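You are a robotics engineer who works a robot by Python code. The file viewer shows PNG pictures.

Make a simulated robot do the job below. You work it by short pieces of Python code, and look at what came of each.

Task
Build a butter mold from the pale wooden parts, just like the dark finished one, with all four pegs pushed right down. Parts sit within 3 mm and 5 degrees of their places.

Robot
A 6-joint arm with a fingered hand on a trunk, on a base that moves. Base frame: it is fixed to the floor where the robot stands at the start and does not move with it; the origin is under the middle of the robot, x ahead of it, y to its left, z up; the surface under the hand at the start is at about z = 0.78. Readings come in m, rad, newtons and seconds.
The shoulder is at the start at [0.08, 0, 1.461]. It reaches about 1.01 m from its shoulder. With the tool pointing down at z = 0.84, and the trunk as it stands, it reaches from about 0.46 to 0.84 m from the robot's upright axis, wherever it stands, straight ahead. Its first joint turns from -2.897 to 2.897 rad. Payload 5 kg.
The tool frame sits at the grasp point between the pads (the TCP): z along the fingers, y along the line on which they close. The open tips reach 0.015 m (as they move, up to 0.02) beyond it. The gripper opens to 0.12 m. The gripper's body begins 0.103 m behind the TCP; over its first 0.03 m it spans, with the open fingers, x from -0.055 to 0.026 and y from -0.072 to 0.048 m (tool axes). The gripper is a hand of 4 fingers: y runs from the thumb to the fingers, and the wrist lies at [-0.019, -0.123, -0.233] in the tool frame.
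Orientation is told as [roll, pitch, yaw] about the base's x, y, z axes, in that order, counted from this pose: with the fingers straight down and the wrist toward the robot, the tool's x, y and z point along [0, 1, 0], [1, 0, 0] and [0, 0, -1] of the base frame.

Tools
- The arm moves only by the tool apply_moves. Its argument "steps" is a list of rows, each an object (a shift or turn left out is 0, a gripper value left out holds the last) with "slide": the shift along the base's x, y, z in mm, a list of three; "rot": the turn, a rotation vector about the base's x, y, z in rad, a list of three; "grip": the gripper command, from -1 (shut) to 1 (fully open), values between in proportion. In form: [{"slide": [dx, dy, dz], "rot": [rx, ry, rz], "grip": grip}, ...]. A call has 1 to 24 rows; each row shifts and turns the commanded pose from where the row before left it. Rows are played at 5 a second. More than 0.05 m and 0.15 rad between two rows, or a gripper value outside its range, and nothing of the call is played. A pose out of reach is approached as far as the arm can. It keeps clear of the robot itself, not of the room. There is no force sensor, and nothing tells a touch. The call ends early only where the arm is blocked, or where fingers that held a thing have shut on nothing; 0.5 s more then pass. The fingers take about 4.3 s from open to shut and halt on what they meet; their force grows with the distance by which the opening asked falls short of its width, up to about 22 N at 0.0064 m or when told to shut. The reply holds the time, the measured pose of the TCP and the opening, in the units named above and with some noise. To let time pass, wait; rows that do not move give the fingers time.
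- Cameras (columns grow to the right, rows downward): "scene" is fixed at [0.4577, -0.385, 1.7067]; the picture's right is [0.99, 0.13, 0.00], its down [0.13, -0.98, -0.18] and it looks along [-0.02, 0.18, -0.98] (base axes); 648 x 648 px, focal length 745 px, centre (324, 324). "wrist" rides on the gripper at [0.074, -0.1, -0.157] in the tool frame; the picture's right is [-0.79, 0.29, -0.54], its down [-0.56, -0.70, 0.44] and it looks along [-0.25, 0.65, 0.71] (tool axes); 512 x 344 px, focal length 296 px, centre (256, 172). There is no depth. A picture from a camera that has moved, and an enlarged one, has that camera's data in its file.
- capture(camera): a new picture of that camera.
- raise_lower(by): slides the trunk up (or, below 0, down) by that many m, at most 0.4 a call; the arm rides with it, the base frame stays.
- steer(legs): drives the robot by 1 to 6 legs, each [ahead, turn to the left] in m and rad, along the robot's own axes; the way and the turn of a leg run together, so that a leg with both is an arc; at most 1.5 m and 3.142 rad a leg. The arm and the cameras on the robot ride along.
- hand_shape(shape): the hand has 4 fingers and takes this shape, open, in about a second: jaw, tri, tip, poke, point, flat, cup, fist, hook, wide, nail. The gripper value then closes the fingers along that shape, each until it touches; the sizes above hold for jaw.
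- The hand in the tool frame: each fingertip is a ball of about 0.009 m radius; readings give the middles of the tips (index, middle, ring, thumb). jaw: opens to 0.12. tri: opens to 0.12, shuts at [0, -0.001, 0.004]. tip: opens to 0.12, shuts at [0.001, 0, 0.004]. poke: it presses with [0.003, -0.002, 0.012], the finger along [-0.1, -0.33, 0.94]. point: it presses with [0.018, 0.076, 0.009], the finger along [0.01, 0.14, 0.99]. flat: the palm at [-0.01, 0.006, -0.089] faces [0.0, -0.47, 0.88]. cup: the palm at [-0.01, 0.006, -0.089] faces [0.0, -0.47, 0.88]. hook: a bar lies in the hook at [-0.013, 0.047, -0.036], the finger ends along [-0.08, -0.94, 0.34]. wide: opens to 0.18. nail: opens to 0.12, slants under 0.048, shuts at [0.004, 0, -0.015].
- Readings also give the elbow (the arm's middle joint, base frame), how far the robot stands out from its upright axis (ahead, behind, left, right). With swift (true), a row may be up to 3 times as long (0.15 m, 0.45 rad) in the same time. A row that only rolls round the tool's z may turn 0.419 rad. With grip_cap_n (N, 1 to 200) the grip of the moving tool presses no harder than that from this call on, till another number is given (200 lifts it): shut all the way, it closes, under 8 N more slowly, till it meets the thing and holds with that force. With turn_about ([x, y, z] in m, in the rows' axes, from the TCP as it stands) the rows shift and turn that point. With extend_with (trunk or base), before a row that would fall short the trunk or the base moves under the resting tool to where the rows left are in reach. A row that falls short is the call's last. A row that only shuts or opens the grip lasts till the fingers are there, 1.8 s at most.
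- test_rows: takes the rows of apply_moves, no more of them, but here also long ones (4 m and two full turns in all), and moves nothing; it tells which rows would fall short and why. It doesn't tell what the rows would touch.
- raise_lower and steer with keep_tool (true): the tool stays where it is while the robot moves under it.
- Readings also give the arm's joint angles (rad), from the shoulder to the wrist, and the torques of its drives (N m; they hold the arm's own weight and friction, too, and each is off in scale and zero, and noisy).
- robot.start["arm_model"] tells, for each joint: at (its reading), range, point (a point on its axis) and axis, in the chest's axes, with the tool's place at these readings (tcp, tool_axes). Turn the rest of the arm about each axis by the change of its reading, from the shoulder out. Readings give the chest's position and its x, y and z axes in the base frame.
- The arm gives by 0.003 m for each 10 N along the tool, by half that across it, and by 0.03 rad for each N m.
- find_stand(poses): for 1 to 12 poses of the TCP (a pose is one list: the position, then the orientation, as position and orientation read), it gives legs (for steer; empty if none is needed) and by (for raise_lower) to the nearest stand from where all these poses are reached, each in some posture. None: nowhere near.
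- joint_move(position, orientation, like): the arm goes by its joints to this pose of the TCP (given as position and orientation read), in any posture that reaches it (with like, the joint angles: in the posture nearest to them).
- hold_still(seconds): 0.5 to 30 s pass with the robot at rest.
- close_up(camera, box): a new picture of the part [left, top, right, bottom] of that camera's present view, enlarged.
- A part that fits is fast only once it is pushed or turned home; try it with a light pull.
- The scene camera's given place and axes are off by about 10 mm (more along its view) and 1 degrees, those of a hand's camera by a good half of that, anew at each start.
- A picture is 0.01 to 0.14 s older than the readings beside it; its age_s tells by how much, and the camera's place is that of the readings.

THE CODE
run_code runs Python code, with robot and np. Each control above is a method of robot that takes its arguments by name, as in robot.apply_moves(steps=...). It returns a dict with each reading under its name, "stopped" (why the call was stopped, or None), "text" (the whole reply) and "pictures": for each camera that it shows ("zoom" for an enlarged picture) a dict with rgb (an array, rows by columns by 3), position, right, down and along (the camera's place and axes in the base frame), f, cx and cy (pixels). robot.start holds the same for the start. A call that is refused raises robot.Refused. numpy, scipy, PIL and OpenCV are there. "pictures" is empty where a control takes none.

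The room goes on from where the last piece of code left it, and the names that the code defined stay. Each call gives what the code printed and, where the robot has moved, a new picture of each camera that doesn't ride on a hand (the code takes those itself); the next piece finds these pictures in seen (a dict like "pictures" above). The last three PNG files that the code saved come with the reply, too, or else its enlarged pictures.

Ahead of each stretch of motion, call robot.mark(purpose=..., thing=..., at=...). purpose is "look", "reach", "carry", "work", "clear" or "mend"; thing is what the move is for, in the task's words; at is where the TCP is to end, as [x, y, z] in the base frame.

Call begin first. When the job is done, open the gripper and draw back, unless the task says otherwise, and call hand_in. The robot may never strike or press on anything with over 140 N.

Request:
begin()

```text
The code runs in /workdir/runs/start0.
t: 0.0
position: [0.4949, -0.3328, 1.0994]
orientation: [0.001, 0.0, 0.0]
opening: 0.1196
shape: jaw
fingertips: [[0.0075, 0.0686, 0.0033], [-0.0145, 0.0691, 0.004], [-0.0362, 0.0689, -0.0003], [0.0002, -0.0693, 0.0016]]
joint angles: [0.878, 0.417, 0.0, 1.991, 0.513, -1.915, -0.578]
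joint torques: [-0.32, 20.47, 0.38, 8.43, 0.76, 1.02, -0.04]
elbow: [0.2094, -0.1552, 1.1032]
trunk travel left (down, up): [-0.74, 0.1]
robot x, y, heading: [-0.0002, 0.0002, 0.002]
stands out: [0.586, 0.296, 0.338, 0.406]
chest position: [-0.0006, 0.0, 1.4607]
chest axes: [[1.0, 0.0, -0.0001], [0.0, 1.0, 0.0001], [0.0001, -0.0001, 1.0]]
at 0 s; pictures: scene
```

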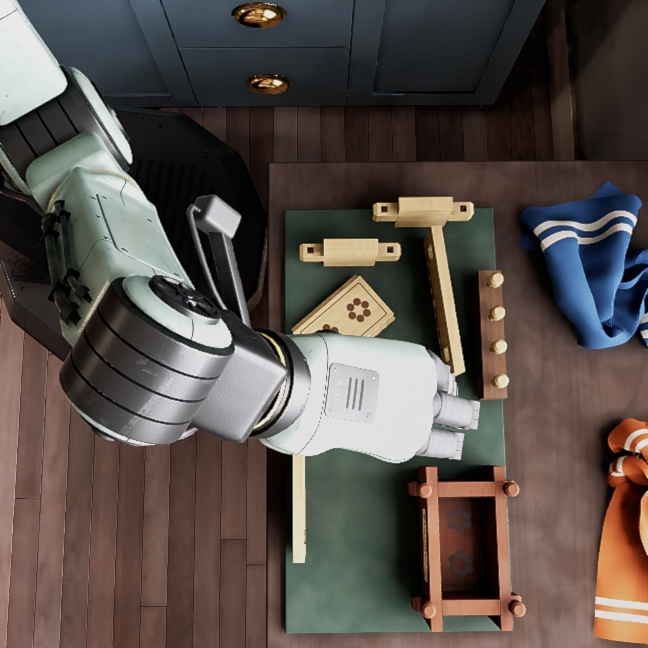

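```python
print(robot.start.keys())
print(robot.start['arm_model'])
from PIL import Image
import os
print(os.getcwd())
def save(p,name):
    Image.fromarray(np.asarray(p['rgb']).astype(np.uint8)).save(name)
S0=robot.start['pictures']['scene']
print({k:v for k,v in S0.items() if k!='rgb'})
r=robot.close_up(camera='scene',box=[390,455,550,645]); z1=r['pictures']['zoom']; save(z1,'z1.png'); print({k:v for k,v in z1.items() if k!='rgb'}, z1['rgb'].shape)
r=robot.close_up(camera='scene',box=[280,180,520,420]); z2=r['pictures']['zoom']; save(z2,'z2.png')
r=robot.capture(camera='wrist'); w0=r['pictures']['wrist']; save(w0,'w0.png'); print({k:v for k,v in w0.items() if k!='rgb'})
```

```text
dict_keys(['stopped', 'text', 't', 'position', 'orientation', 'opening', 'shape', 'fingertips', 'joint angles', 'joint torques', 'elbow', 'trunk travel left (down, up)', 'robot x, y, heading', 'stands out', 'chest position', 'chest axes', 'pictures', 'arm_model'])
{'at': [0.87808, 0.41731, 0.0, 1.99212, 0.51365, -1.91463, -0.5784], 'range': [[-2.86234, 2.86234], [-1.15192, 2.16421], [0.0, 0.0], [0.03491, 2.56563], [-2.86234, 2.86234], [-2.00713, 2.00713], [-3.00197, 3.00197]], 'point': [[0.0799, 0.0002, 0.1051], [0.0799, 0.0002, 0.0001], [0.1115, -0.0379, -0.1116], [0.2079, -0.1541, -0.3564], [0.2727, -0.2322, -0.3013], [0.3714, -0.351, -0.1294], [0.4135, -0.3511, -0.1854]], 'axis': [[0.0001, -0.0001, -1.0], [-0.7695, -0.6387, 0.0], [0.0, 0.0, 0.0], [-0.7695, -0.6387, 0.0], [0.4269, -0.5143, 0.7438], [-0.4368, -0.8375, -0.3284], [0.6016, -0.0005, -0.7988]], 'slides': [False, False, False, False, False, False, False], 'tcp': [0.4943, -0.3317, -0.3625], 'tool_axes': [[0.0001, 1.0, -0.0005], [1.0, -0.0001, -0.0003], [-0.0003, -0.0005, -1.0]]}
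/workdir/runs/start0
{'position': array([ 0.4577, -0.385 ,  1.7067]), 'right': array([0.991 , 0.1335, 0.    ]), 'down': array([ 0.1314, -0.9752, -0.1782]), 'along': array([-0.0238,  0.1766, -0.984 ]), 'f': 744.6, 'cx': 324.0, 'cy': 324.0, 'age_s': 0.139}
{'position': array([ 0.4577, -0.385 ,  1.7067]), 'right': array([0.991 , 0.1335, 0.    ]), 'down': array([ 0.1314, -0.9752, -0.1782]), 'along': array([-0.0238,  0.1766, -0.984 ]), 'f': 2539.5, 'cx': -173.9, 'cy': -446.8, 'age_s': 0.139} (648, 648, 3)
{'position': array([ 0.3939, -0.2581,  1.2562]), 'right': array([ 0.2896, -0.789 ,  0.5418]), 'down': array([-0.6997, -0.5608, -0.4425]), 'along': array([ 0.653 , -0.251 , -0.7146]), 'f': 296.0, 'cx': 256.0, 'cy': 172.0, 'age_s': 0.117}
at 0 s; pictures: z1.png, z2.png, w0.png
```

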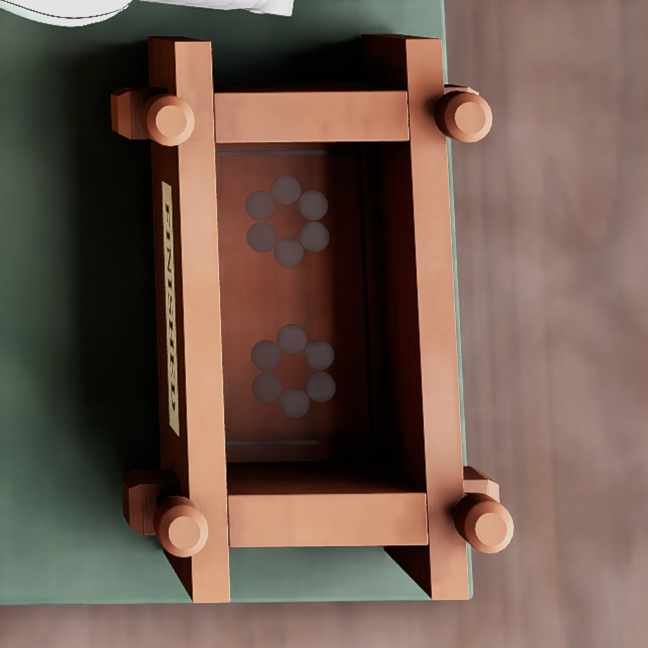

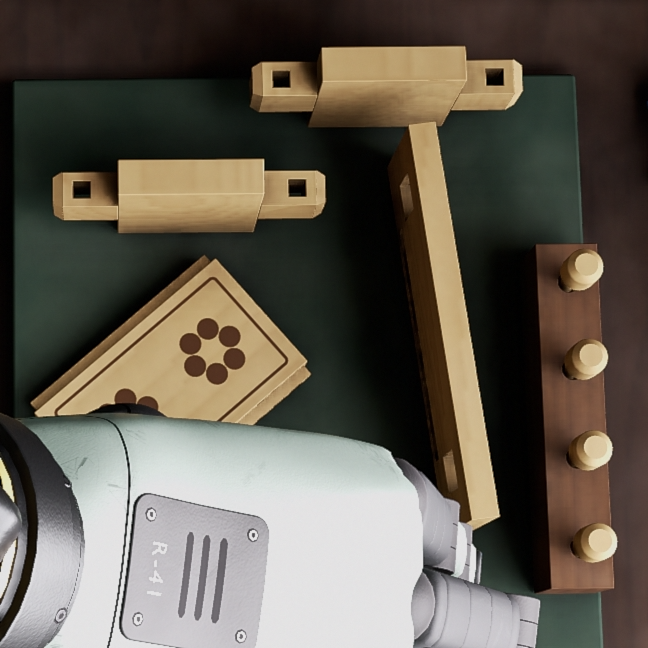

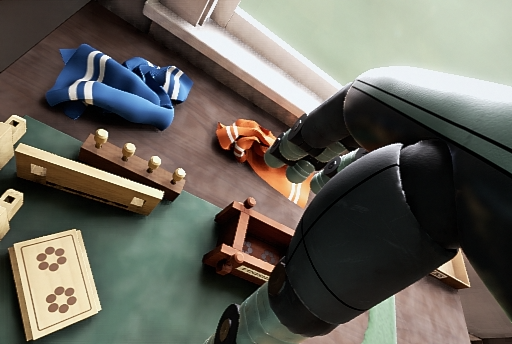

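```python
def zoom(cam,box,name):
    r=robot.close_up(camera=cam,box=box); z=r['pictures']['zoom']; save(z,name); return z
wa=zoom('wrist',[0,100,200,235],'a.png')
wb=zoom('wrist',[0,215,190,343],'b.png')
wc=zoom('wrist',[180,180,330,300],'c.png')
print(wa['rgb'].shape, wb['rgb'].shape, wc['rgb'].shape)
```

```text
(344, 512, 3) (344, 512, 3) (344, 512, 3)
at 0 s; pictures: a.png, b.png, c.png
```

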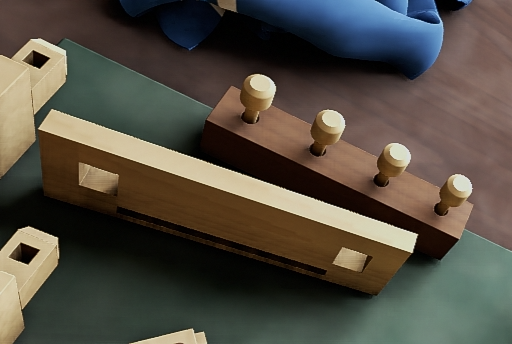

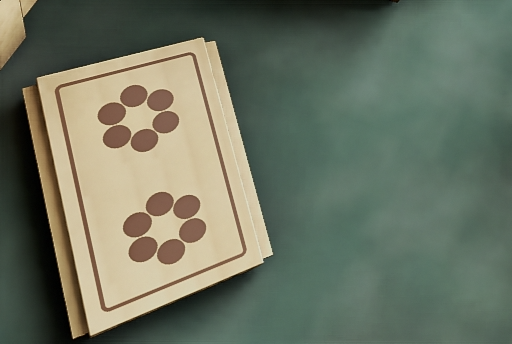

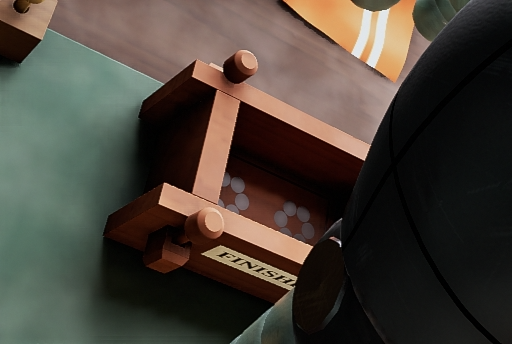

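```python
sa=zoom('scene',[250,440,380,570],'a.png')
sb=zoom('scene',[290,190,410,310],'b.png')
sc=zoom('scene',[365,180,485,300],'c.png')
```

```text
at 0 s; pictures: a.png, b.png, c.png
```

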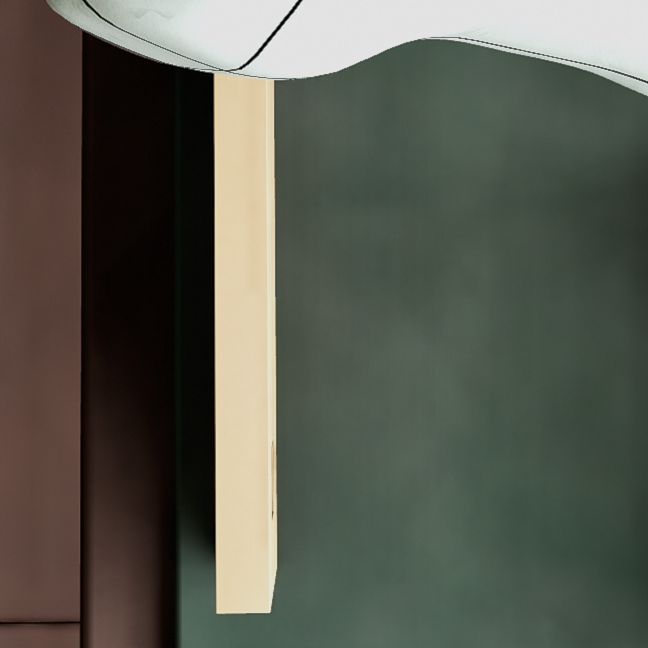

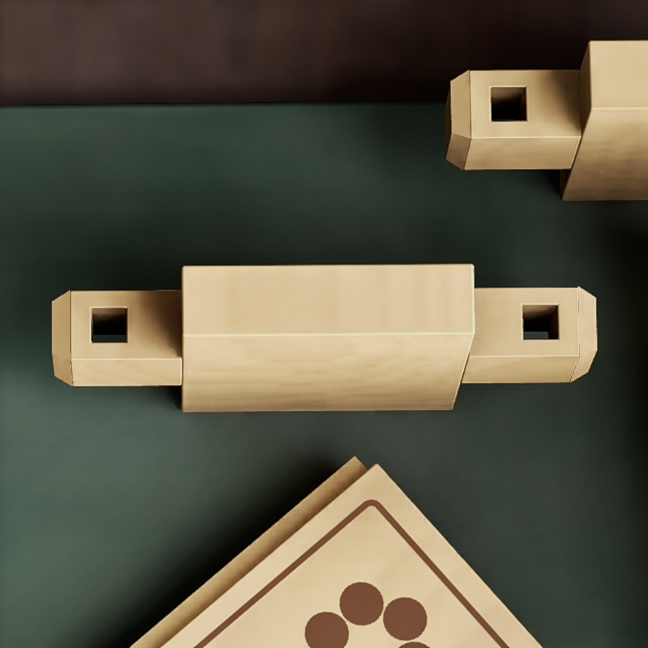

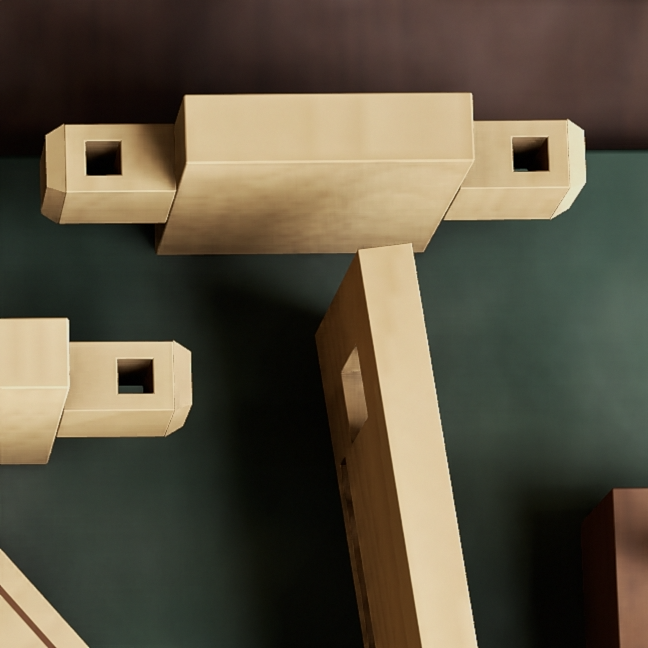

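```python
np.set_printoptions(precision=4,suppress=True,linewidth=160)
def ray(p,u,v):
    d=np.array(p['along'])+np.array(p['right'])*(u-p['cx'])/p['f']+np.array(p['down'])*(v-p['cy'])/p['f']
    return np.array(p['position']),d/np.linalg.norm(d)
def onz(p,u,v,z):
    o,d=ray(p,u,v); return o+d*(z-o[2])/d[2]
def tri(*obs):
    A=np.zeros((3,3));b=np.zeros(3);R=[]
    for p,u,v in obs:
        o,d=ray(p,u,v);M=np.eye(3)-np.outer(d,d);A+=M;b+=M@o;R.append((o,M))
    x=np.linalg.solve(A,b); return x,[round(1000*np.linalg.norm(M@(x-o)),1) for o,M in R]
print('B top corners')
print(tri((sc,359,251),(wa,38,129)),tri((sc,412,243),(wa,52,110)))
print(tri((z2,470,522),(wa,413,252)),tri((z2,499,517),(wa,418,234)))
print('B bottom',tri((sc,316,337),(wa,44,195)))
print('pegs')
for a,b in [((586,263),(259,82)),((591,353),(331,118)),((595,447),(398,151)),((599,541),(461,183))]:
    print(tri((z2,*a),(wa,*b)))
print('plate',tri((sb,377,464),(wb,37,78)),tri((sb,355,457),(wb,23,88)),tri((z2,307,362),(wb,203,38)))
print('mat corner',tri((z2,575,75),(wa,65,39)))
print('finished',tri((z1,175,41),(wc,163,183)),tri((z1,441,39),(wc,197,60)),tri((z1,168,121),(wc,209,222)),tri((z1,466,117),(wc,246,62)))
for n,p,pts in [('A',sa,[(217,613),(270,612),(214,75),(267,80)]),('E1',sb,[(183,266),(473,264),(474,332),(183,335)]),('E2',sc,[(185,95),(472,93),(474,159),(185,162)])]:
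    print(n,[onz(p,*q,0.84) for q in pts])
```

```text
B top corners
(array([ 0.5444, -0.1152,  0.8944]), [np.float64(3.6), np.float64(3.6)]) (array([ 0.5554, -0.1118,  0.8931]), [np.float64(3.9), np.float64(3.9)])
(array([ 0.5848, -0.2768,  0.9019]), [np.float64(1.2), np.float64(1.2)]) (array([ 0.5962, -0.2735,  0.9002]), [np.float64(1.8), np.float64(1.8)])
B bottom (array([ 0.543 , -0.1167,  0.8343]), [np.float64(4.0), np.float64(4.0)])
pegs
(array([ 0.6221, -0.165 ,  0.8984]), [np.float64(3.0), np.float64(3.0)])
(array([ 0.627 , -0.2026,  0.8996]), [np.float64(3.0), np.float64(3.0)])
(array([ 0.632 , -0.2403,  0.9004]), [np.float64(2.1), np.float64(2.1)])
(array([ 0.6371, -0.2777,  0.9003]), [np.float64(1.7), np.float64(1.7)])
plate (array([ 0.4702, -0.176 ,  0.8682]), [np.float64(3.1), np.float64(3.1)]) (array([ 0.4653, -0.1746,  0.8666]), [np.float64(3.0), np.float64(3.0)]) (array([ 0.5147, -0.2131,  0.86  ]), [np.float64(2.5), np.float64(2.5)])
mat corner (array([ 0.6254, -0.0584,  0.8224]), [np.float64(5.2), np.float64(5.2)])
finished (array([ 0.5674, -0.3767,  0.9115]), [np.float64(3.3), np.float64(3.3)]) (array([ 0.6485, -0.3685,  0.8975]), [np.float64(1.6), np.float64(1.6)]) (array([ 0.5659, -0.4033,  0.9099]), [np.float64(0.0), np.float64(0.0)]) (array([ 0.6557, -0.3906,  0.91  ]), [np.float64(0.9), np.float64(0.9)])
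A [array([ 0.4392, -0.5031,  0.84  ]), array([ 0.451 , -0.5013,  0.84  ]), array([ 0.4218, -0.3855,  0.84  ]), array([ 0.4341, -0.385 ,  0.84  ])]
E1 [array([ 0.4227, -0.1264,  0.84  ]), array([ 0.4869, -0.1173,  0.84  ]), array([ 0.4891, -0.1329,  0.84  ]), array([ 0.4248, -0.1422,  0.84  ])]
E2 [array([ 0.5068, -0.0618,  0.84  ]), array([ 0.5711, -0.0527,  0.84  ]), array([ 0.5731, -0.0681,  0.84  ]), array([ 0.5087, -0.0775,  0.84  ])]
at 0 s; pictures: none, as the robot has not moved
```

```python
import time, cv2
print(os.cpu_count())
t=time.time()
z=zoom('scene',[290,200,398,308],'a.png'); print(time.time()-t,{k:v for k,v in z.items() if k!='rgb'})
t=time.time()
r=robot.close_up(camera='wrist',box=[0,86,128,172]); z=r['pictures']['zoom']; save(z,'b.png'); print(time.time()-t,{k:v for k,v in z.items() if k!='rgb'})
print(r.keys(), r['text'])
z=zoom('wrist',[250,100,378,186],'c.png')
```

```text
2
1.078139305114746 {'position': array([ 0.4577, -0.385 ,  1.7067]), 'right': array([0.991 , 0.1335, 0.    ]), 'down': array([ 0.1314, -0.9752, -0.1782]), 'along': array([-0.0238,  0.1766, -0.984 ]), 'f': 4467.7, 'cx': 204.0, 'cy': 744.0, 'age_s': 0.139}
0.6049637794494629 {'position': array([ 0.3939, -0.2581,  1.2562]), 'right': array([ 0.2896, -0.789 ,  0.5418]), 'down': array([-0.6997, -0.5608, -0.4425]), 'along': array([ 0.653 , -0.251 , -0.7146]), 'f': 1184.1, 'cx': 1024.0, 'cy': 344.0, 'age_s': 0.117}
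dict_keys(['stopped', 'text', '4.00 times; it has an f, cx and cy of its own', 'pictures']) 4.00 times; it has an f, cx and cy of its own
at 0 s; pictures: a.png, b.png, c.png
```

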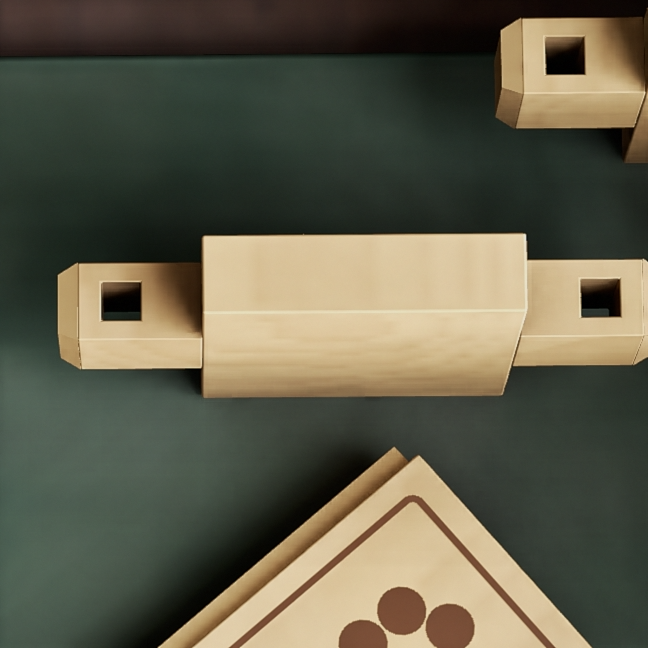

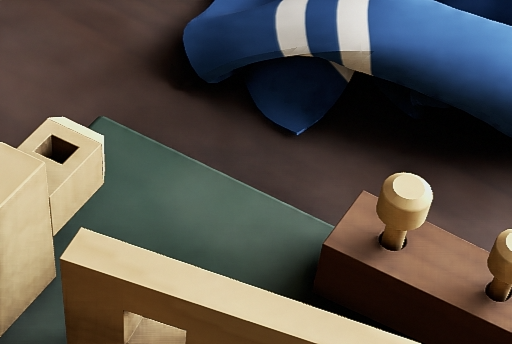

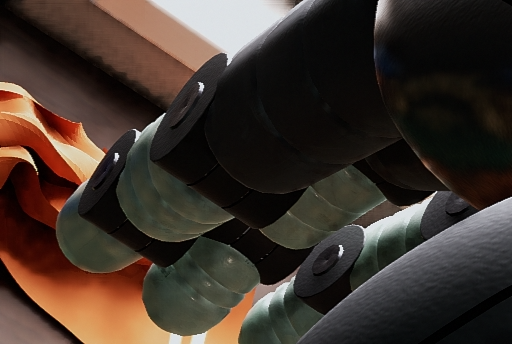

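```python
lib = r'''
import numpy as np, cv2, pickle
from PIL import Image
from scipy.spatial.transform import Rotation as Rot
from scipy.optimize import least_squares
from scipy.ndimage import map_coordinates, gaussian_filter
R0=np.array([[0,1,0],[1,0,0],[0,0,-1.]]).T
def Rtool(o): return Rot.from_euler('xyz',o).as_matrix()@R0
def rv(v): return Rot.from_rotvec(v).as_matrix()
def Rz(a):
    c,s=np.cos(a),np.sin(a); return np.array([[c,-s,0],[s,c,0],[0,0,1.]])
def orth(M):
    U,_,V=np.linalg.svd(M); return U@V
def camR(p): return orth(np.array([p['right'],p['down'],p['along']]).T)
'''
open('lib.py','w').write(lib); exec(lib)
def tiles(cam,boxes):
    return [robot.close_up(camera=cam,box=[int(x) for x in b])['pictures']['zoom'] for b in boxes]
sboxes=[[x,y,x+108,y+108] for x in (278,355,428) for y in (188,278,368,452,535)]
ST0=tiles('scene',sboxes)
wboxes=[[x,y,x+128,y+86] for x,y in [(0,100),(0,175),(0,258),(100,130),(190,190),(170,258),(250,100),(330,258)]]
WT0=tiles('wrist',wboxes)
for p in WT0: print(p['position'],p['right'],p['along'],p['f'],p['cx'],p['cy'])
r=robot.capture(camera='wrist'); print(r['text'])
st=robot.start
Rt=Rtool(st['orientation']); print(Rt.T@(w0['position']-np.array(st['position'])), Rt.T@camR(w0))
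```

```text
[ 0.3939 -0.2581  1.2562] [ 0.2896 -0.789   0.5418] [ 0.653  -0.251  -0.7146] 1184.1 1024.0 288.0
[ 0.3939 -0.2581  1.2562] [ 0.2896 -0.789   0.5418] [ 0.653  -0.251  -0.7146] 1184.1 1024.0 -12.0
[ 0.3939 -0.2581  1.2562] [ 0.2896 -0.789   0.5418] [ 0.653  -0.251  -0.7146] 1184.1 1024.0 -344.0
[ 0.3939 -0.2581  1.2562] [ 0.2896 -0.789   0.5418] [ 0.653  -0.251  -0.7146] 1184.1 624.0 168.0
[ 0.3939 -0.2581  1.2562] [ 0.2896 -0.789   0.5418] [ 0.653  -0.251  -0.7146] 1184.1 264.0 -72.0
[ 0.3939 -0.2581  1.2562] [ 0.2896 -0.789   0.5418] [ 0.653  -0.251  -0.7146] 1184.1 344.0 -344.0
[ 0.3939 -0.2581  1.2562] [ 0.2896 -0.789   0.5418] [ 0.653  -0.251  -0.7146] 1184.1 24.0 288.0
[ 0.3939 -0.2581  1.2562] [ 0.2896 -0.789   0.5418] [ 0.653  -0.251  -0.7146] 1184.1 -296.0 -344.0
taken
[ 0.0749 -0.101  -0.1567] [[-0.7885 -0.5612 -0.2517]
 [ 0.2896 -0.6998  0.653 ]
 [-0.5426  0.442   0.7143]]
at 0 s; pictures: 034_zoom.png, 035_zoom.png, 036_zoom.png
```

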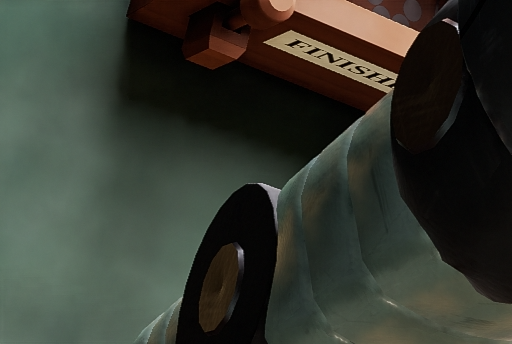

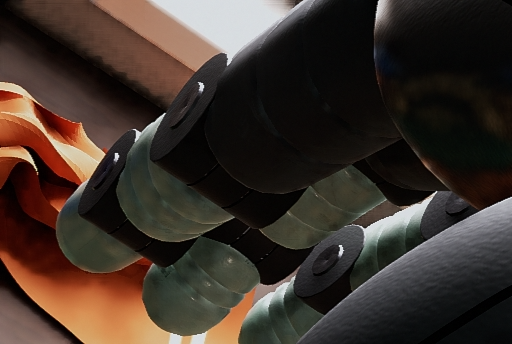

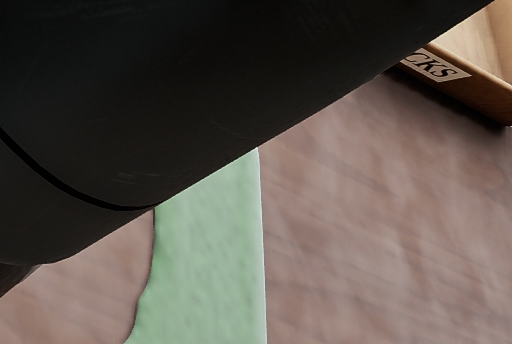

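```python
lib2 = r'''
# ---------- parameters ----------
P={}; PRI={}
def par(n,v,s=None):
    P[n]=float(v)
    if s is not None: PRI[n]=(float(v),s)
def cam_pose(p,Q):
    # p has 'cam' ('s' or 'w'), optional 'view'
    R=p['R']; o=p['o']; c=p['cam']
    o2=o+R@np.array([Q[c+'tx'],Q[c+'ty'],Q[c+'tz']])
    R2=R@rv([Q[c+'rx'],Q[c+'ry'],Q[c+'rz']])
    v=p.get('view')
    if v is not None and v+'.tx' in Q:
        o2=o2+np.array([Q[v+'.tx'],Q[v+'.ty'],Q[v+'.tz']])
        R2=rv([Q[v+'.rx'],Q[v+'.ry'],Q[v+'.rz']])@R2
    return o2,R2
def prep(p,cam,view=None):
    p['cam']=cam; p['view']=view; p['R']=camR(p); p['o']=np.array(p['position'],float); return p
def proj(p,X,Q=None,pose=None):
    o,R=pose if pose is not None else cam_pose(p,Q or P)
    c=(np.asarray(X)-o)@R
    return np.stack([p['cx']+p['f']*c[...,0]/c[...,2],p['cy']+p['f']*c[...,1]/c[...,2]],-1)
def cray(p,u,v):
    o,R=cam_pose(p,P); d=R@np.array([(u-p['cx'])/p['f'],(v-p['cy'])/p['f'],1]); return o,d/np.linalg.norm(d)
def conz(p,u,v,z):
    o,d=cray(p,u,v); return o+d*(z-o[2])/d[2]
def ctri(*obs):
    A=np.zeros((3,3));b=np.zeros(3);R=[]
    for p,u,v in obs:
        o,d=cray(p,u,v);M=np.eye(3)-np.outer(d,d);A+=M;b+=M@o;R.append((o,M))
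    x=np.linalg.solve(A,b); return x,[round(float(1000*np.linalg.norm(M@(x-o))),2) for o,M in R]
def obj_pose(n,Q):
    R=Rz(Q[n+'.a']); t=np.array([Q[n+'.x'],Q[n+'.y'],Q['z0']+Q.get(n+'.z',0.)])
    if n+'.r' in Q: R=R@rv([Q[n+'.r'],Q[n+'.p'],0])
    return t,R
def W(n,x,Q=None):
    t,R=obj_pose(n,Q or P); return np.asarray(x)@R.T+t
def setobj(n,x,y,a):
    par(n+'.x',x);par(n+'.y',y);par(n+'.a',a)
'''
open('lib2.py','w').write(lib2); exec(lib2)
for c,s,a in (('s',0.010,0.017),('w',0.006,0.010)):
    for k in 'xyz': par(c+'t'+k,0,s*(1.5 if k=='z' else 1)); par(c+'r'+k,0,a)
par('z0',0.783,0.01)
for k,v in dict(Ls=.088,Ts=.006,Hs=.055,ym=.06,wm=.009,zm0=.02,zm1=.036,yg=.05,zg0=.005,zg1=.012,Le=.0325,Te=.008,He=.055,zt0=.02,zt1=.036,xc=.059,xh=.05,wh=.004,Wp=.032,Lp=.05,Hp=.014,xq=.037,zq1=.01).items(): par(k,v,0.02)
setobj('E1',.456,-.13,.14);setobj('E2',.54,-.065,.14);setobj('B',.575,-.18,np.pi+.27);setobj('PL',.47,-.23,-.7);setobj('A',.433,-.41,.14);setobj('F',.625,-.46,.15)
setobj('M',.54,-.31,.134);par('Mx',.13,.1);par('My',.27,.1)
for p in [S0,z1,z2,sa,sb,sc]+ST0: prep(p,'s')
for p in [w0,wa,wb,wc]+WT0: prep(p,'w','v0')
OBS=[]
def ob(p,n,*L):
    for e,uv in L: OBS.append((p,n,compile(e,'e','eval'),np.array(uv,float)+0.0,e))
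ob(sb,'E1',('-Le,Te,He',(183,266)),('Le,Te,He',(473,264)),('Le,-Te,He',(474,332)),('-Le,-Te,He',(183,335)),('-Le,-Te,0',(182,411)),('Le,-Te,0',(453,409)),
 ('-xc,Te,zt1',(70,291)),('-xc,-Te,zt1',(71,358)),('-xc,-Te,zt0',(73,386)),('xc,Te,zt1',(578,287)),('xc,-Te,zt1',(579,354)),('xc,-Te,zt0',(571,382)),
 ('-xh-wh,wh,zt1',(92,308)),('-xh+wh,-wh,zt1',(127,342)),('xh-wh,wh,zt1',(523,305)),('xh+wh,-wh,zt1',(559,339)))
ob(sc,'E2',('-Le,Te,He',(185,95)),('Le,Te,He',(472,93)),('Le,-Te,He',(474,159)),('-Le,-Te,He',(185,162)),('-Le,-Te,0',(158,254)),('Le,-Te,0',(425,251)))
ob(sc,'B',('Ts,-Ls,Hs',(359,251)),('-Ts,-Ls,Hs',(412,243)),('Ts,-Ls,0',(316,337)))
ob(z2,'B',('Ts,Ls,Hs',(472,521)),('-Ts,Ls,Hs',(499,517)))
ob(wa,'B',('Ts,-Ls,Hs',(38,129)),('-Ts,-Ls,Hs',(52,110)),('Ts,Ls,Hs',(413,252)),('-Ts,Ls,Hs',(418,234)),('Ts,-Ls,0',(44,195)),('Ts,Ls,0',(376,295)),
 ('Ts,-ym-wm,zm1',(79,162)),('Ts,-ym+wm,zm1',(119,175)),('Ts,-ym+wm,zm0',(117,197)),('Ts,-ym-wm,zm0',(79,185)),
 ('Ts,ym-wm,zm1',(341,246)),('Ts,ym+wm,zm1',(372,256)),('Ts,ym+wm,zm0',(362,272)),('Ts,ym-wm,zm0',(332,263)),
 ('Ts,-yg,zg1',(118,207)),('Ts,yg,zg1',(327,269)),('Ts,-yg,zg0',(117,213)),('Ts,yg,zg0',(324,277)))
ob(wb,'PL',('-Wp,Lp,Hp',(37,78)),('Wp,Lp,Hp',(203,38)),('Wp,-Lp,Hp',(264,263)),('-Wp,-Lp,Hp',(90,335)),('-xq,Lp,zq1',(23,88)),('xq,Lp,zq1',(216,41)),('xq,-Lp,zq1',(273,254)),('-xq,-Lp,zq1',(72,338)))
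ob(sb,'PL',('-Wp,Lp,Hp',(377,464)),('-xq,Lp,zq1',(355,457)))
ob(z2,'PL',('Wp,Lp,Hp',(307,362)),('xq,Lp,zq1',(311,375)),('-xq,-Lp,zq1',(30,403)))
ob(z2,'M',('-Mx,My,0',(14,81)),('Mx,My,0',(575,75)));ob(z1,'M',('Mx,-My,0',(472,598)));ob(S0,'M',('-Mx,-My,0',(287,633)));ob(wa,'M',('Mx,My,0',(65,39)))
ob(z1,'F',('-Le-2*Ts,Ls,Hs',(175,41)),('-Le,Ls,Hs',(211,41)),('Le,Ls,Hs',(406,39)),('Le+2*Ts,Ls,Hs',(441,39)),('-Le-2*Ts,-Ls,Hs',(193,602)),('-Le,-Ls,Hs',(230,602)),('Le,-Ls,Hs',(432,599)),('Le+2*Ts,-Ls,Hs',(469,599)))
ob(wc,'F',('-Le-2*Ts,Ls,0',(104,236)),('-Le,Ls,Hs',(164,183)),('Le+2*Ts,Ls,Hs',(197,60)))
ob(sa,'A',('-Ts,-Ls,Hs',(217,613)),('Ts,-Ls,Hs',(270,612)),('Ts,-Ls,0',(277,568)))
def fitpts(free):
    def f(x):
        Q=dict(P);Q.update(zip(free,x));r=[]
        for p,n,e,uv,_ in OBS:
            r+=list(proj(p,W(n,eval(e,{},Q),Q),Q)-uv)
        r+=[(Q[k]-PRI[k][0])/PRI[k][1] for k in free if k in PRI]
        return np.array(r)
    s=least_squares(f,[P[k] for k in free],loss='soft_l1',x_scale=0.001)
    P.update(zip(free,s.x)); return s
PRI['A.a']=(0.14,0.02)
s=fitpts(list(P))
C=np.linalg.pinv(s.jac.T@s.jac)
for k,sd in zip(P,np.sqrt(np.diag(C))): print(k,round(P[k]*1000,2),'+-',round(sd*1000,2),end=' | ')
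print()
for i,o in enumerate(OBS):
    r=s.fun[2*i:2*i+2]
    if np.abs(r).max()>1.5: print(o[1],o[4],r)
```

```text
stx 3.76 +- 7.22 | srx -13.0 +- 2.31 | sty -2.35 +- 6.49 | sry 2.38 +- 2.51 | stz -12.26 +- 16.26 | srz 3.35 +- 9.12 | wtx -2.09 +- 5.77 | wrx 1.52 +- 6.42 | wty 3.48 +- 6.23 | wry -5.88 +- 5.65 | wtz 6.28 +- 8.55 | wrz 5.31 +- 7.41 | z0 791.92 +- 12.88 | Ls 88.19 +- 2.36 | Ts 5.98 +- 0.18 | Hs 70.0 +- 2.0 | ym 63.28 +- 1.71 | wm 8.62 +- 0.3 | zm0 26.04 +- 1.22 | zm1 50.76 +- 1.67 | yg 54.47 +- 1.49 | zg0 5.44 +- 1.53 | zg1 14.54 +- 1.63 | Le 32.1 +- 0.86 | Te 7.78 +- 0.22 | He 69.11 +- 1.98 | zt0 24.69 +- 1.09 | zt1 49.33 +- 1.52 | xc 57.29 +- 1.54 | xh 48.59 +- 1.31 | wh 3.96 +- 0.14 | Wp 31.67 +- 0.88 | Lp 53.66 +- 1.47 | Hp 22.96 +- 2.37 | xq 37.37 +- 1.03 | zq1 12.42 +- 2.34 | E1.x 463.51 +- 7.47 | E1.y -143.36 +- 7.18 | E1.a 138.61 +- 9.37 | E2.x 546.65 +- 8.16 | E2.y -80.06 +- 8.27 | E2.a 140.3 +- 9.83 | B.x 584.61 +- 8.38 | B.y -191.39 +- 6.72 | B.a 3402.88 +- 9.4 | PL.x 467.06 +- 7.36 | PL.y -229.09 +- 6.25 | PL.a -729.61 +- 9.55 | A.x 438.73 +- 7.49 | A.y -423.99 +- 7.09 | A.a 144.17 +- 16.14 | F.x 636.36 +- 9.15 | F.y -470.51 +- 8.03 | F.a 140.62 +- 9.4 | M.x 543.08 +- 7.83 | M.y -326.39 +- 6.27 | M.a 139.93 +- 9.31 | Mx 134.49 +- 3.61 | My 259.71 +- 6.95 | 
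B Ts,Ls,Hs [ 0.447  -1.5526]
PL Wp,Lp,Hp [ 1.7294 -0.5406]
PL Wp,-Lp,Hp [-0.7362 -3.5145]
PL -Wp,-Lp,Hp [-0.5076 -2.7518]
PL xq,-Lp,zq1 [0.1964 2.3394]
PL -xq,-Lp,zq1 [0.1692 2.6684]
PL -Wp,Lp,Hp [-1.848   0.4568]
PL -xq,Lp,zq1 [ 1.8852 -0.2406]
at 0 s; pictures: none, as the robot has not moved
```

```python
lib3=r'''
AM=robot.start['arm_model']
CH=np.array(robot.start['chest position'])
JI=[0,1,3,4,5,6]
def fk(q,dz=0,pts=False):
    R=np.eye(3);t=np.zeros(3);out=[]
    for i in range(7):
        p=np.array(AM['point'][i]); out.append(R@p+t+CH+[0,0,dz])
        if i==2: continue
        a=np.array(AM['axis'][i]);a=a/np.linalg.norm(a)
        Ri=rv(a*(q[i]-AM['at'][i])); t=t+R@(p-Ri@p); R=R@Ri
    x=R@np.array(AM['tcp'])+t+CH+[0,0,dz]; Rr=R@orth(np.array(AM['tool_axes']).T)
    return (x,Rr,out) if pts else (x,Rr)
def ik(x,R,q0,dz=0):
    def full(v):
        q=np.zeros(7);q[JI]=v;return q
    def f(v):
        a,b=fk(full(v),dz); return np.r_[a-x,0.3*Rot.from_matrix(b@R.T).as_rotvec()]
    s=least_squares(f,np.array(q0)[JI],method='lm'); q=full(s.x)
    rg=np.array(AM['range']); m=np.minimum(q-rg[:,0],rg[:,1]-q)[JI]
    return q,float(np.linalg.norm(s.fun)),float(m.min())
'''
open('lib3.py','w').write(lib3); exec(lib3)
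q=np.array(st['joint angles'])
d=np.radians
for dz in (0,0.08):
  q=np.array(st['joint angles']); print('dz',dz)
  for n,x,yaw in [('start',[.495,-.333,1.099],0),('w1',[.485,-.30,1.02],-45),('w2',[.475,-.26,.95],-90),('w3',[.467,-.229,.90],-120),('above',[.467,-.229,.86],-132),('plate',[.467,-.229,.80],-132),('plate place',[.548,-.201,.80],-75),('up',[.548,-.201,.89],-75),('E1 above',[.4635,-.143,.89],-82),('E1',[.4635,-.143,.845],-82),('E2 above',[.547,-.08,.93],-82),('E2 pre',[.535,-.27,.93],-75),('A',[.439,-.424,.845],8),('A up',[.439,-.424,.93],8),('A pre',[.48,-.22,.845],15),('A preup',[.48,-.22,.9],15),('peg',[.485,-.153,.93],15),('peg',[.485,-.153,.93],-75),('hold',[.65,-.16,.93],15),('hold',[.65,-.16,.93],-75)]:
    q,e,m=ik(np.array(x),Rtool([0,0,d(yaw)]),q,dz); print(n,yaw,q,round(e,4),round(m,3))
```

```text
dz 0
start 0 [ 0.878   0.4221  0.      1.9865  0.514  -1.9139 -0.5784] 0.0 0.093
w1 -45 [ 0.6397  0.141   0.      2.1315 -0.0877 -1.6317  0.1113] 0.0 0.375
w2 -90 [ 0.3494  0.105   0.      1.9469 -0.6133 -1.7591  1.0119] 0.0 0.248
w3 -120 [ 0.2552  0.1802  0.      1.6973 -0.683  -1.9752  1.5926] 0.0 0.032
above -132 [ 0.2671  0.2305  0.      1.5112 -0.6276 -1.985   1.8487] 0.0 0.022
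plate -132 [ 0.267   0.2354  0.      1.3287 -0.5914 -1.8393  1.9566] 0.0 0.168
plate place -75 [ 0.2059  0.1172  0.      1.4849 -0.5874 -1.3223  1.1693] 0.0 0.685
up -75 [ 0.2059  0.1281  0.      1.7354 -0.5673 -1.5416  1.0256] 0.0 0.465
E1 above -82 [ 0.0688 -0.0608  0.      1.9538 -0.6362 -1.7061  1.2127] 0.0 0.301
E1 -82 [ 0.0688 -0.0765  0.      1.837  -0.6298 -1.5993  1.2913] 0.0 0.408
E2 above -82 [-0.0902  0.165   0.      1.8079 -0.6778 -1.8602  1.2832] 0.0 0.147
E2 pre -75 [ 0.3683  0.1677  0.      1.8043 -0.5078 -1.5564  0.8388] 0.0 0.451
A 8 [ 1.0894  0.355   0.      1.2866  0.6102 -1.4256 -1.2525] 0.0 0.581
A up 8 [ 1.0894  0.3724  0.      1.5098  0.6038 -1.6235 -1.1154] 0.0 0.384
A pre 15 [ 0.7565  0.0356  0.      1.7149  0.5464 -1.402  -1.0151] 0.0 0.605
A preup 15 [ 0.7565  0.0552  0.      1.8547  0.5381 -1.5386 -0.9325] 0.0 0.469
peg 15 [ 0.6094 -0.0163  0.      2.0276  0.4785 -1.5608 -0.7644] 0.0 0.446
peg -75 [ 0.1103 -0.0135  0.      2.0245 -0.6021 -1.7138  1.0188] 0.0 0.293
hold 15 [ 0.4322  0.332   0.      1.5716  0.4018 -1.3936 -0.6612] 0.0 0.614
hold -75 [ 0.0888  0.3785  0.      1.5003 -0.6013 -1.6161  1.1104] 0.0 0.391
dz 0.08
start 0 [ 0.878   0.3072  0.      1.8888  0.4879 -1.7272 -0.6836] 0.0 0.28
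w1 -45 [ 0.6397  0.049   0.      1.984  -0.0889 -1.3932  0.1325] 0.0 0.582
w2 -90 [ 0.3494  0.0561  0.      1.7644 -0.601  -1.5687  1.1443] 0.0 0.438
w3 -120 [ 0.2552  0.1646  0.      1.4829 -0.6371 -1.7931  1.7408] 0.0 0.214
above -132 [ 0.267   0.2437  0.      1.258  -0.5828 -1.7873  1.9922] 0.0 0.22
plate -132 [ 0.267   0.2956  0.      0.9999 -0.5681 -1.6141  2.1052] 0.0 0.393
plate place -75 [ 0.2058  0.1619  0.      1.1879 -0.6411 -1.1156  1.3241] 0.0 0.891
up -75 [ 0.2059  0.1155  0.      1.5164 -0.5834 -1.3471  1.1524] 0.0 0.66
E1 above -82 [ 0.0688 -0.0787  0.      1.7368 -0.6306 -1.5166  1.3516] 0.0 0.491
E1 -82 [ 0.0688 -0.0685  0.      1.5942 -0.6391 -1.4099  1.4306] 0.0 0.597
E2 above -82 [-0.0903  0.1309  0.      1.614  -0.6493 -1.6803  1.4263] 0.0 0.327
E2 pre -75 [ 0.3683  0.1337  0.      1.6104 -0.5207 -1.3578  0.9515] 0.0 0.649
A 8 [ 1.0894  0.3971  0.      0.9832  0.6499 -1.214  -1.4111] 0.0 0.793
A up 8 [ 1.0894  0.3545  0.      1.302   0.609  -1.4378 -1.2439] 0.0 0.569
A pre 15 [ 0.7565  0.0459  0.      1.4683  0.5814 -1.202  -1.1459] 0.0 0.805
A preup 15 [ 0.7565  0.0337  0.      1.644   0.5542 -1.3399 -1.0539] 0.0 0.667
peg 15 [ 0.6094 -0.0574  0.      1.8319  0.4913 -1.3512 -0.8752] 0.0 0.656
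peg -75 [ 0.1102 -0.0545  0.      1.8289 -0.5961 -1.5182  1.1521] 0.0 0.489
hold 15 [ 0.4322  0.31    0.      1.3686  0.428  -1.1875 -0.7554] 0.0 0.82
hold -75 [ 0.0888  0.3613  0.      1.2917 -0.6075 -1.4301  1.2387] 0.0 0.577
at 0 s; pictures: none, as the robot has not moved
```

```python
def big(p,name,s=2):
    Image.fromarray(p['rgb'].astype(np.uint8)).resize((p['rgb'].shape[1]*s,p['rgb'].shape[0]*s),Image.BICUBIC).save(name)
def gam(p,g=0.55): return dict(p,rgb=(255*(p['rgb']/255.)**g).astype(np.uint8))
big(gam(WT0[2]),'a.png');
x=prep(tiles('wrist',[[80,160,166,218]])[0],'w','v0'); WT0.append(x); big(gam(x),'b.png')
big(gam(WT0[4]),'c.png')
```

```text
at 0 s; pictures: a.png, b.png, c.png
```

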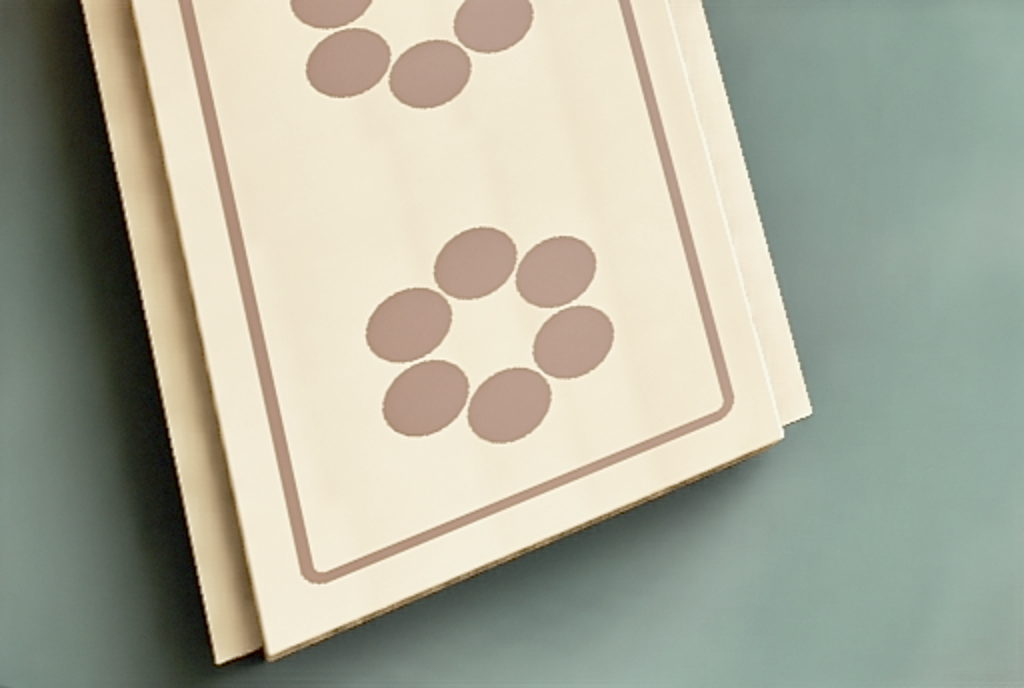

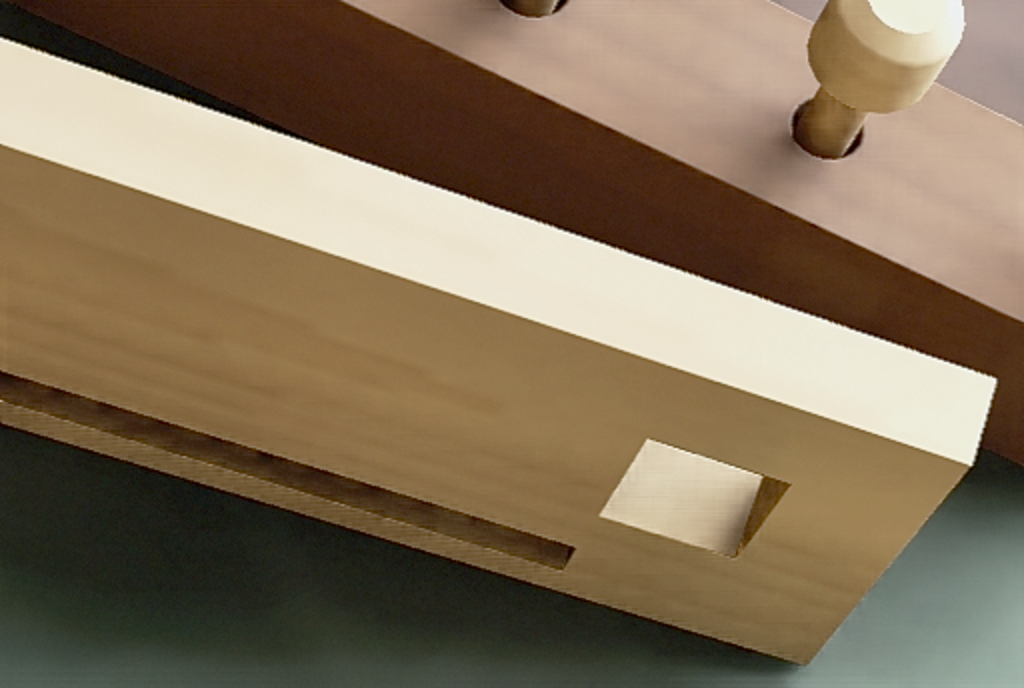

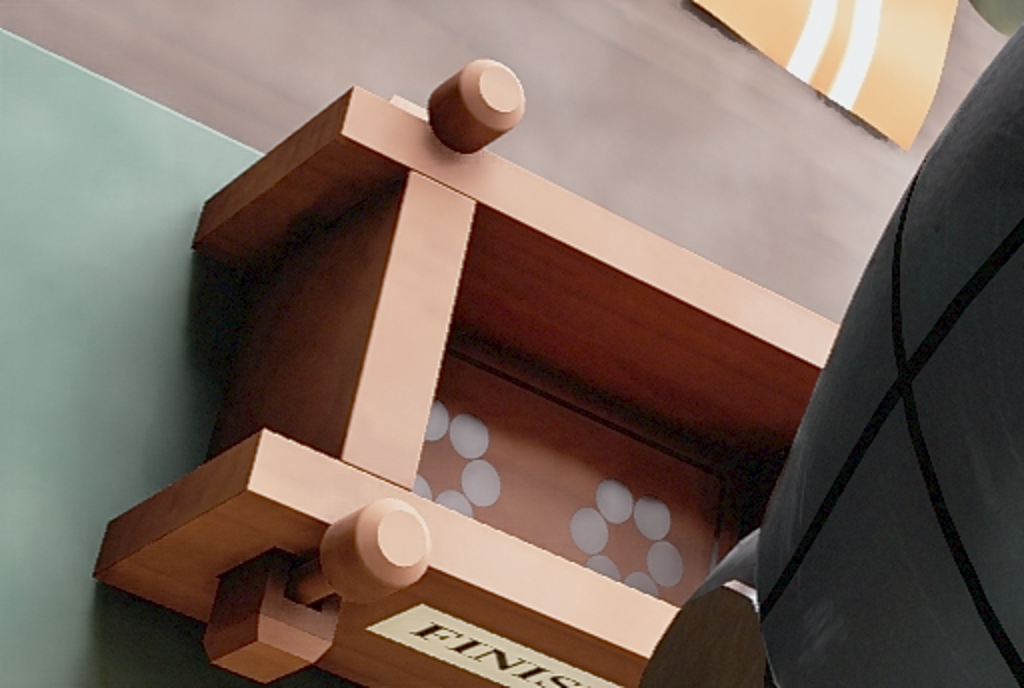

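```python
lib4=r'''
from scipy.interpolate import PchipInterpolator
LOG=[]
def mkrows(wps,vmax=0.035,wmax=0.13,grip=None,ease=True,minrows=1):
    # wps: list of (pos, R); smooth path from commanded pose
    pts=[CMD['x']]+[np.array(w[0],float) for w in wps]; Rs=[CMD['R']]+[w[1] for w in wps]
    eu=np.array([Rot.from_matrix(R@R0.T).as_euler('xyz') for R in Rs]); eu=np.unwrap(eu,axis=0)
    Y=np.c_[np.array(pts),eu]
    seg=[max(np.linalg.norm(Y[i+1,:3]-Y[i,:3])/vmax,np.linalg.norm(Y[i+1,3:]-Y[i,3:])/wmax,1e-6) for i in range(len(Y)-1)]
    s=np.r_[0,np.cumsum(seg)]; f=PchipInterpolator(s,Y)
    ss=np.linspace(0,s[-1],600); D=np.diff(f(ss),axis=0)
    L=np.r_[0,np.cumsum(np.maximum(np.linalg.norm(D[:,:3],axis=1)/vmax,np.linalg.norm(D[:,3:],axis=1)/wmax))]+1e-12*np.arange(600)
    n=minrows
    while True:
        w=np.ones(n)
        if ease and n>=3: w[0]=w[-1]=0.5
        if w.sum()>=L[-1]-1e-6: break
        n+=1
    tt=np.interp(np.cumsum(w)/w.sum()*L[-1],L,ss); tt[-1]=s[-1]
    rows=[];x=CMD['x'];R=CMD['R'];poses=[]
    for i,y in enumerate(f(tt)):
        R2=Rtool(y[3:]); row={'slide':[float(a) for a in (y[:3]-x)*1000],'rot':[float(a) for a in Rot.from_matrix(R2@R.T).as_rotvec()]}
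        if grip is not None:
            g=grip((i+1)/n) if callable(grip) else grip
            if g is not None: row['grip']=float(g)
        rows.append(row);x=y[:3];R=R2;poses.append((x,R))
    return rows,poses
def show(r):
    global LAST
    LAST=r; LOG.append((dict(CMD),{k:v for k,v in r.items() if k not in('pictures',)}))
    e=Rot.from_matrix(Rtool(r['orientation'])@CMD['R'].T).as_rotvec()
    print('t',r['t'],'stopped',r['stopped'],'pos',r['position'],'ori',r['orientation'],'open',r['opening'],'| err mm',np.round((np.array(r['position'])-CMD['x'])*1000,1),'mrad',np.round(e*1000,1),'chest',r['chest position'])
    if r['stopped']: print(r['text'])
def play(rows,**kw):
    for i in range(0,len(rows),24):
        ch=rows[i:i+24]; r=robot.apply_moves(steps=ch,**kw)
        for w in ch:
            CMD['x']=CMD['x']+np.array(w.get('slide',[0,0,0]))/1000; CMD['R']=rv(w.get('rot',[0,0,0]))@CMD['R']
        show(r)
        if r['stopped']: break
    return r
def go(wps,kw={},**k): return play(mkrows(wps,**k)[0],**kw)
def Y(deg,roll=0,pitch=0): return Rtool([roll,pitch,np.radians(deg)])
def gv(op): return float(np.clip(op/0.06-1,-1,1))
def margins(poses):
    q=np.array(LAST['joint angles']);dz=LAST['chest position'][2]-CH[2];o=[]
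    for x,R in poses:
        q,e,m=ik(x,R,q,dz);o.append(round(m,2) if e<1e-4 else None)
    return o
'''
open('lib4.py','w').write(lib4); exec(lib4)
CMD={'x':np.array(st['position']),'R':Rtool([0,0,0])}; LAST=st
full=[([.485,-.30,1.02],Y(-45)),([.475,-.26,.94],Y(-90)),([.469,-.233,.84],Y(-132)),([.469,-.233,.80],Y(-132))]
rows,poses=mkrows(full); print(len(rows),margins(poses)); print(robot.test_rows(steps=rows)['text'])
robot.mark(purpose='reach',thing='pale base plate',at=[0.469,-0.231,0.80])
r=robot.hand_shape(shape='tri'); print(r['text'])
r=go(full[:1]); print(r['text']); print(r['pictures'].keys())
w1=prep(robot.capture(camera='wrist')['pictures']['wrist'],'w','v1'); big(w1,'a.png')
```

```text
21 [0.12, 0.17, 0.22, 0.27, 0.32, 0.35, 0.38, 0.39, 0.39, 0.38, 0.35, 0.31, 0.28, 0.23, 0.18, 0.13, 0.08, 0.05, 0.05, 0.13, 0.17]
every row is in reach
fingertips at the last pose, as now bent (base frame): [[0.429, -0.288, 0.795], [0.412, -0.274, 0.794], [0.395, -0.259, 0.799], [0.514, -0.181, 0.797]]
t: 0.9
position: [0.4948, -0.3328, 1.0995]
orientation: [0.001, 0.0, 0.0]
opening: 0.1187
shape: tri
fingertips: [[0.0105, 0.0681, 0.0036], [-0.0114, 0.0681, 0.005], [-0.033, -0.0087, -0.0629], [0.0002, -0.0708, 0.0028]]
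joint angles: [0.878, 0.417, 0.0, 1.993, 0.513, -1.915, -0.578]
joint torques: [-0.22, 20.31, 0.38, 8.32, 0.81, 1.0, -0.03]
elbow: [0.2094, -0.1552, 1.1032]
trunk travel left (down, up): [-0.74, 0.1]
robot x, y, heading: [-0.0002, 0.0002, 0.002]
stands out: [0.586, 0.296, 0.338, 0.406]
chest position: [-0.0007, 0.0, 1.4607]
chest axes: [[1.0, 0.0, 0.0], [0.0, 1.0, 0.0001], [0.0, -0.0001, 1.0]]
t 3.0 stopped None pos [0.4845, -0.2993, 1.0196] ori [0.004, 0.001, -0.79] open 0.1187 | err mm [-0.5  0.7 -0.4] mrad [ 3.5 -2.1 -4.6] chest [-0.0006, 0.0, 1.4607]
t: 3.0
position: [0.4845, -0.2993, 1.0196]
orientation: [0.004, 0.001, -0.79]
opening: 0.1187
shape: tri
fingertips: [[0.0105, 0.0681, 0.0036], [-0.0114, 0.0681, 0.005], [-0.0332, -0.009, -0.0656], [0.0002, -0.0708, 0.0028]]
joint angles: [0.641, 0.134, 0.0, 2.135, -0.086, -1.628, 0.115]
joint torques: [-0.12, 15.12, 0.56, 9.98, 0.07, 1.26, -0.08]
elbow: [0.1546, -0.052, 1.0614]
joints allow a turn about the tool's z of: [1.047, -1.396]
trunk travel left (down, up): [-0.74, 0.1]
robot x, y, heading: [-0.0002, 0.0002, 0.002]
stands out: [0.554, 0.296, 0.338, 0.381]
chest position: [-0.0006, 0.0, 1.4607]
chest axes: [[1.0, 0.0, -0.0001], [0.0, 1.0, 0.0001], [0.0001, -0.0001, 1.0]]
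dict_keys([])
at 3 s; pictures: scene, a.png
```

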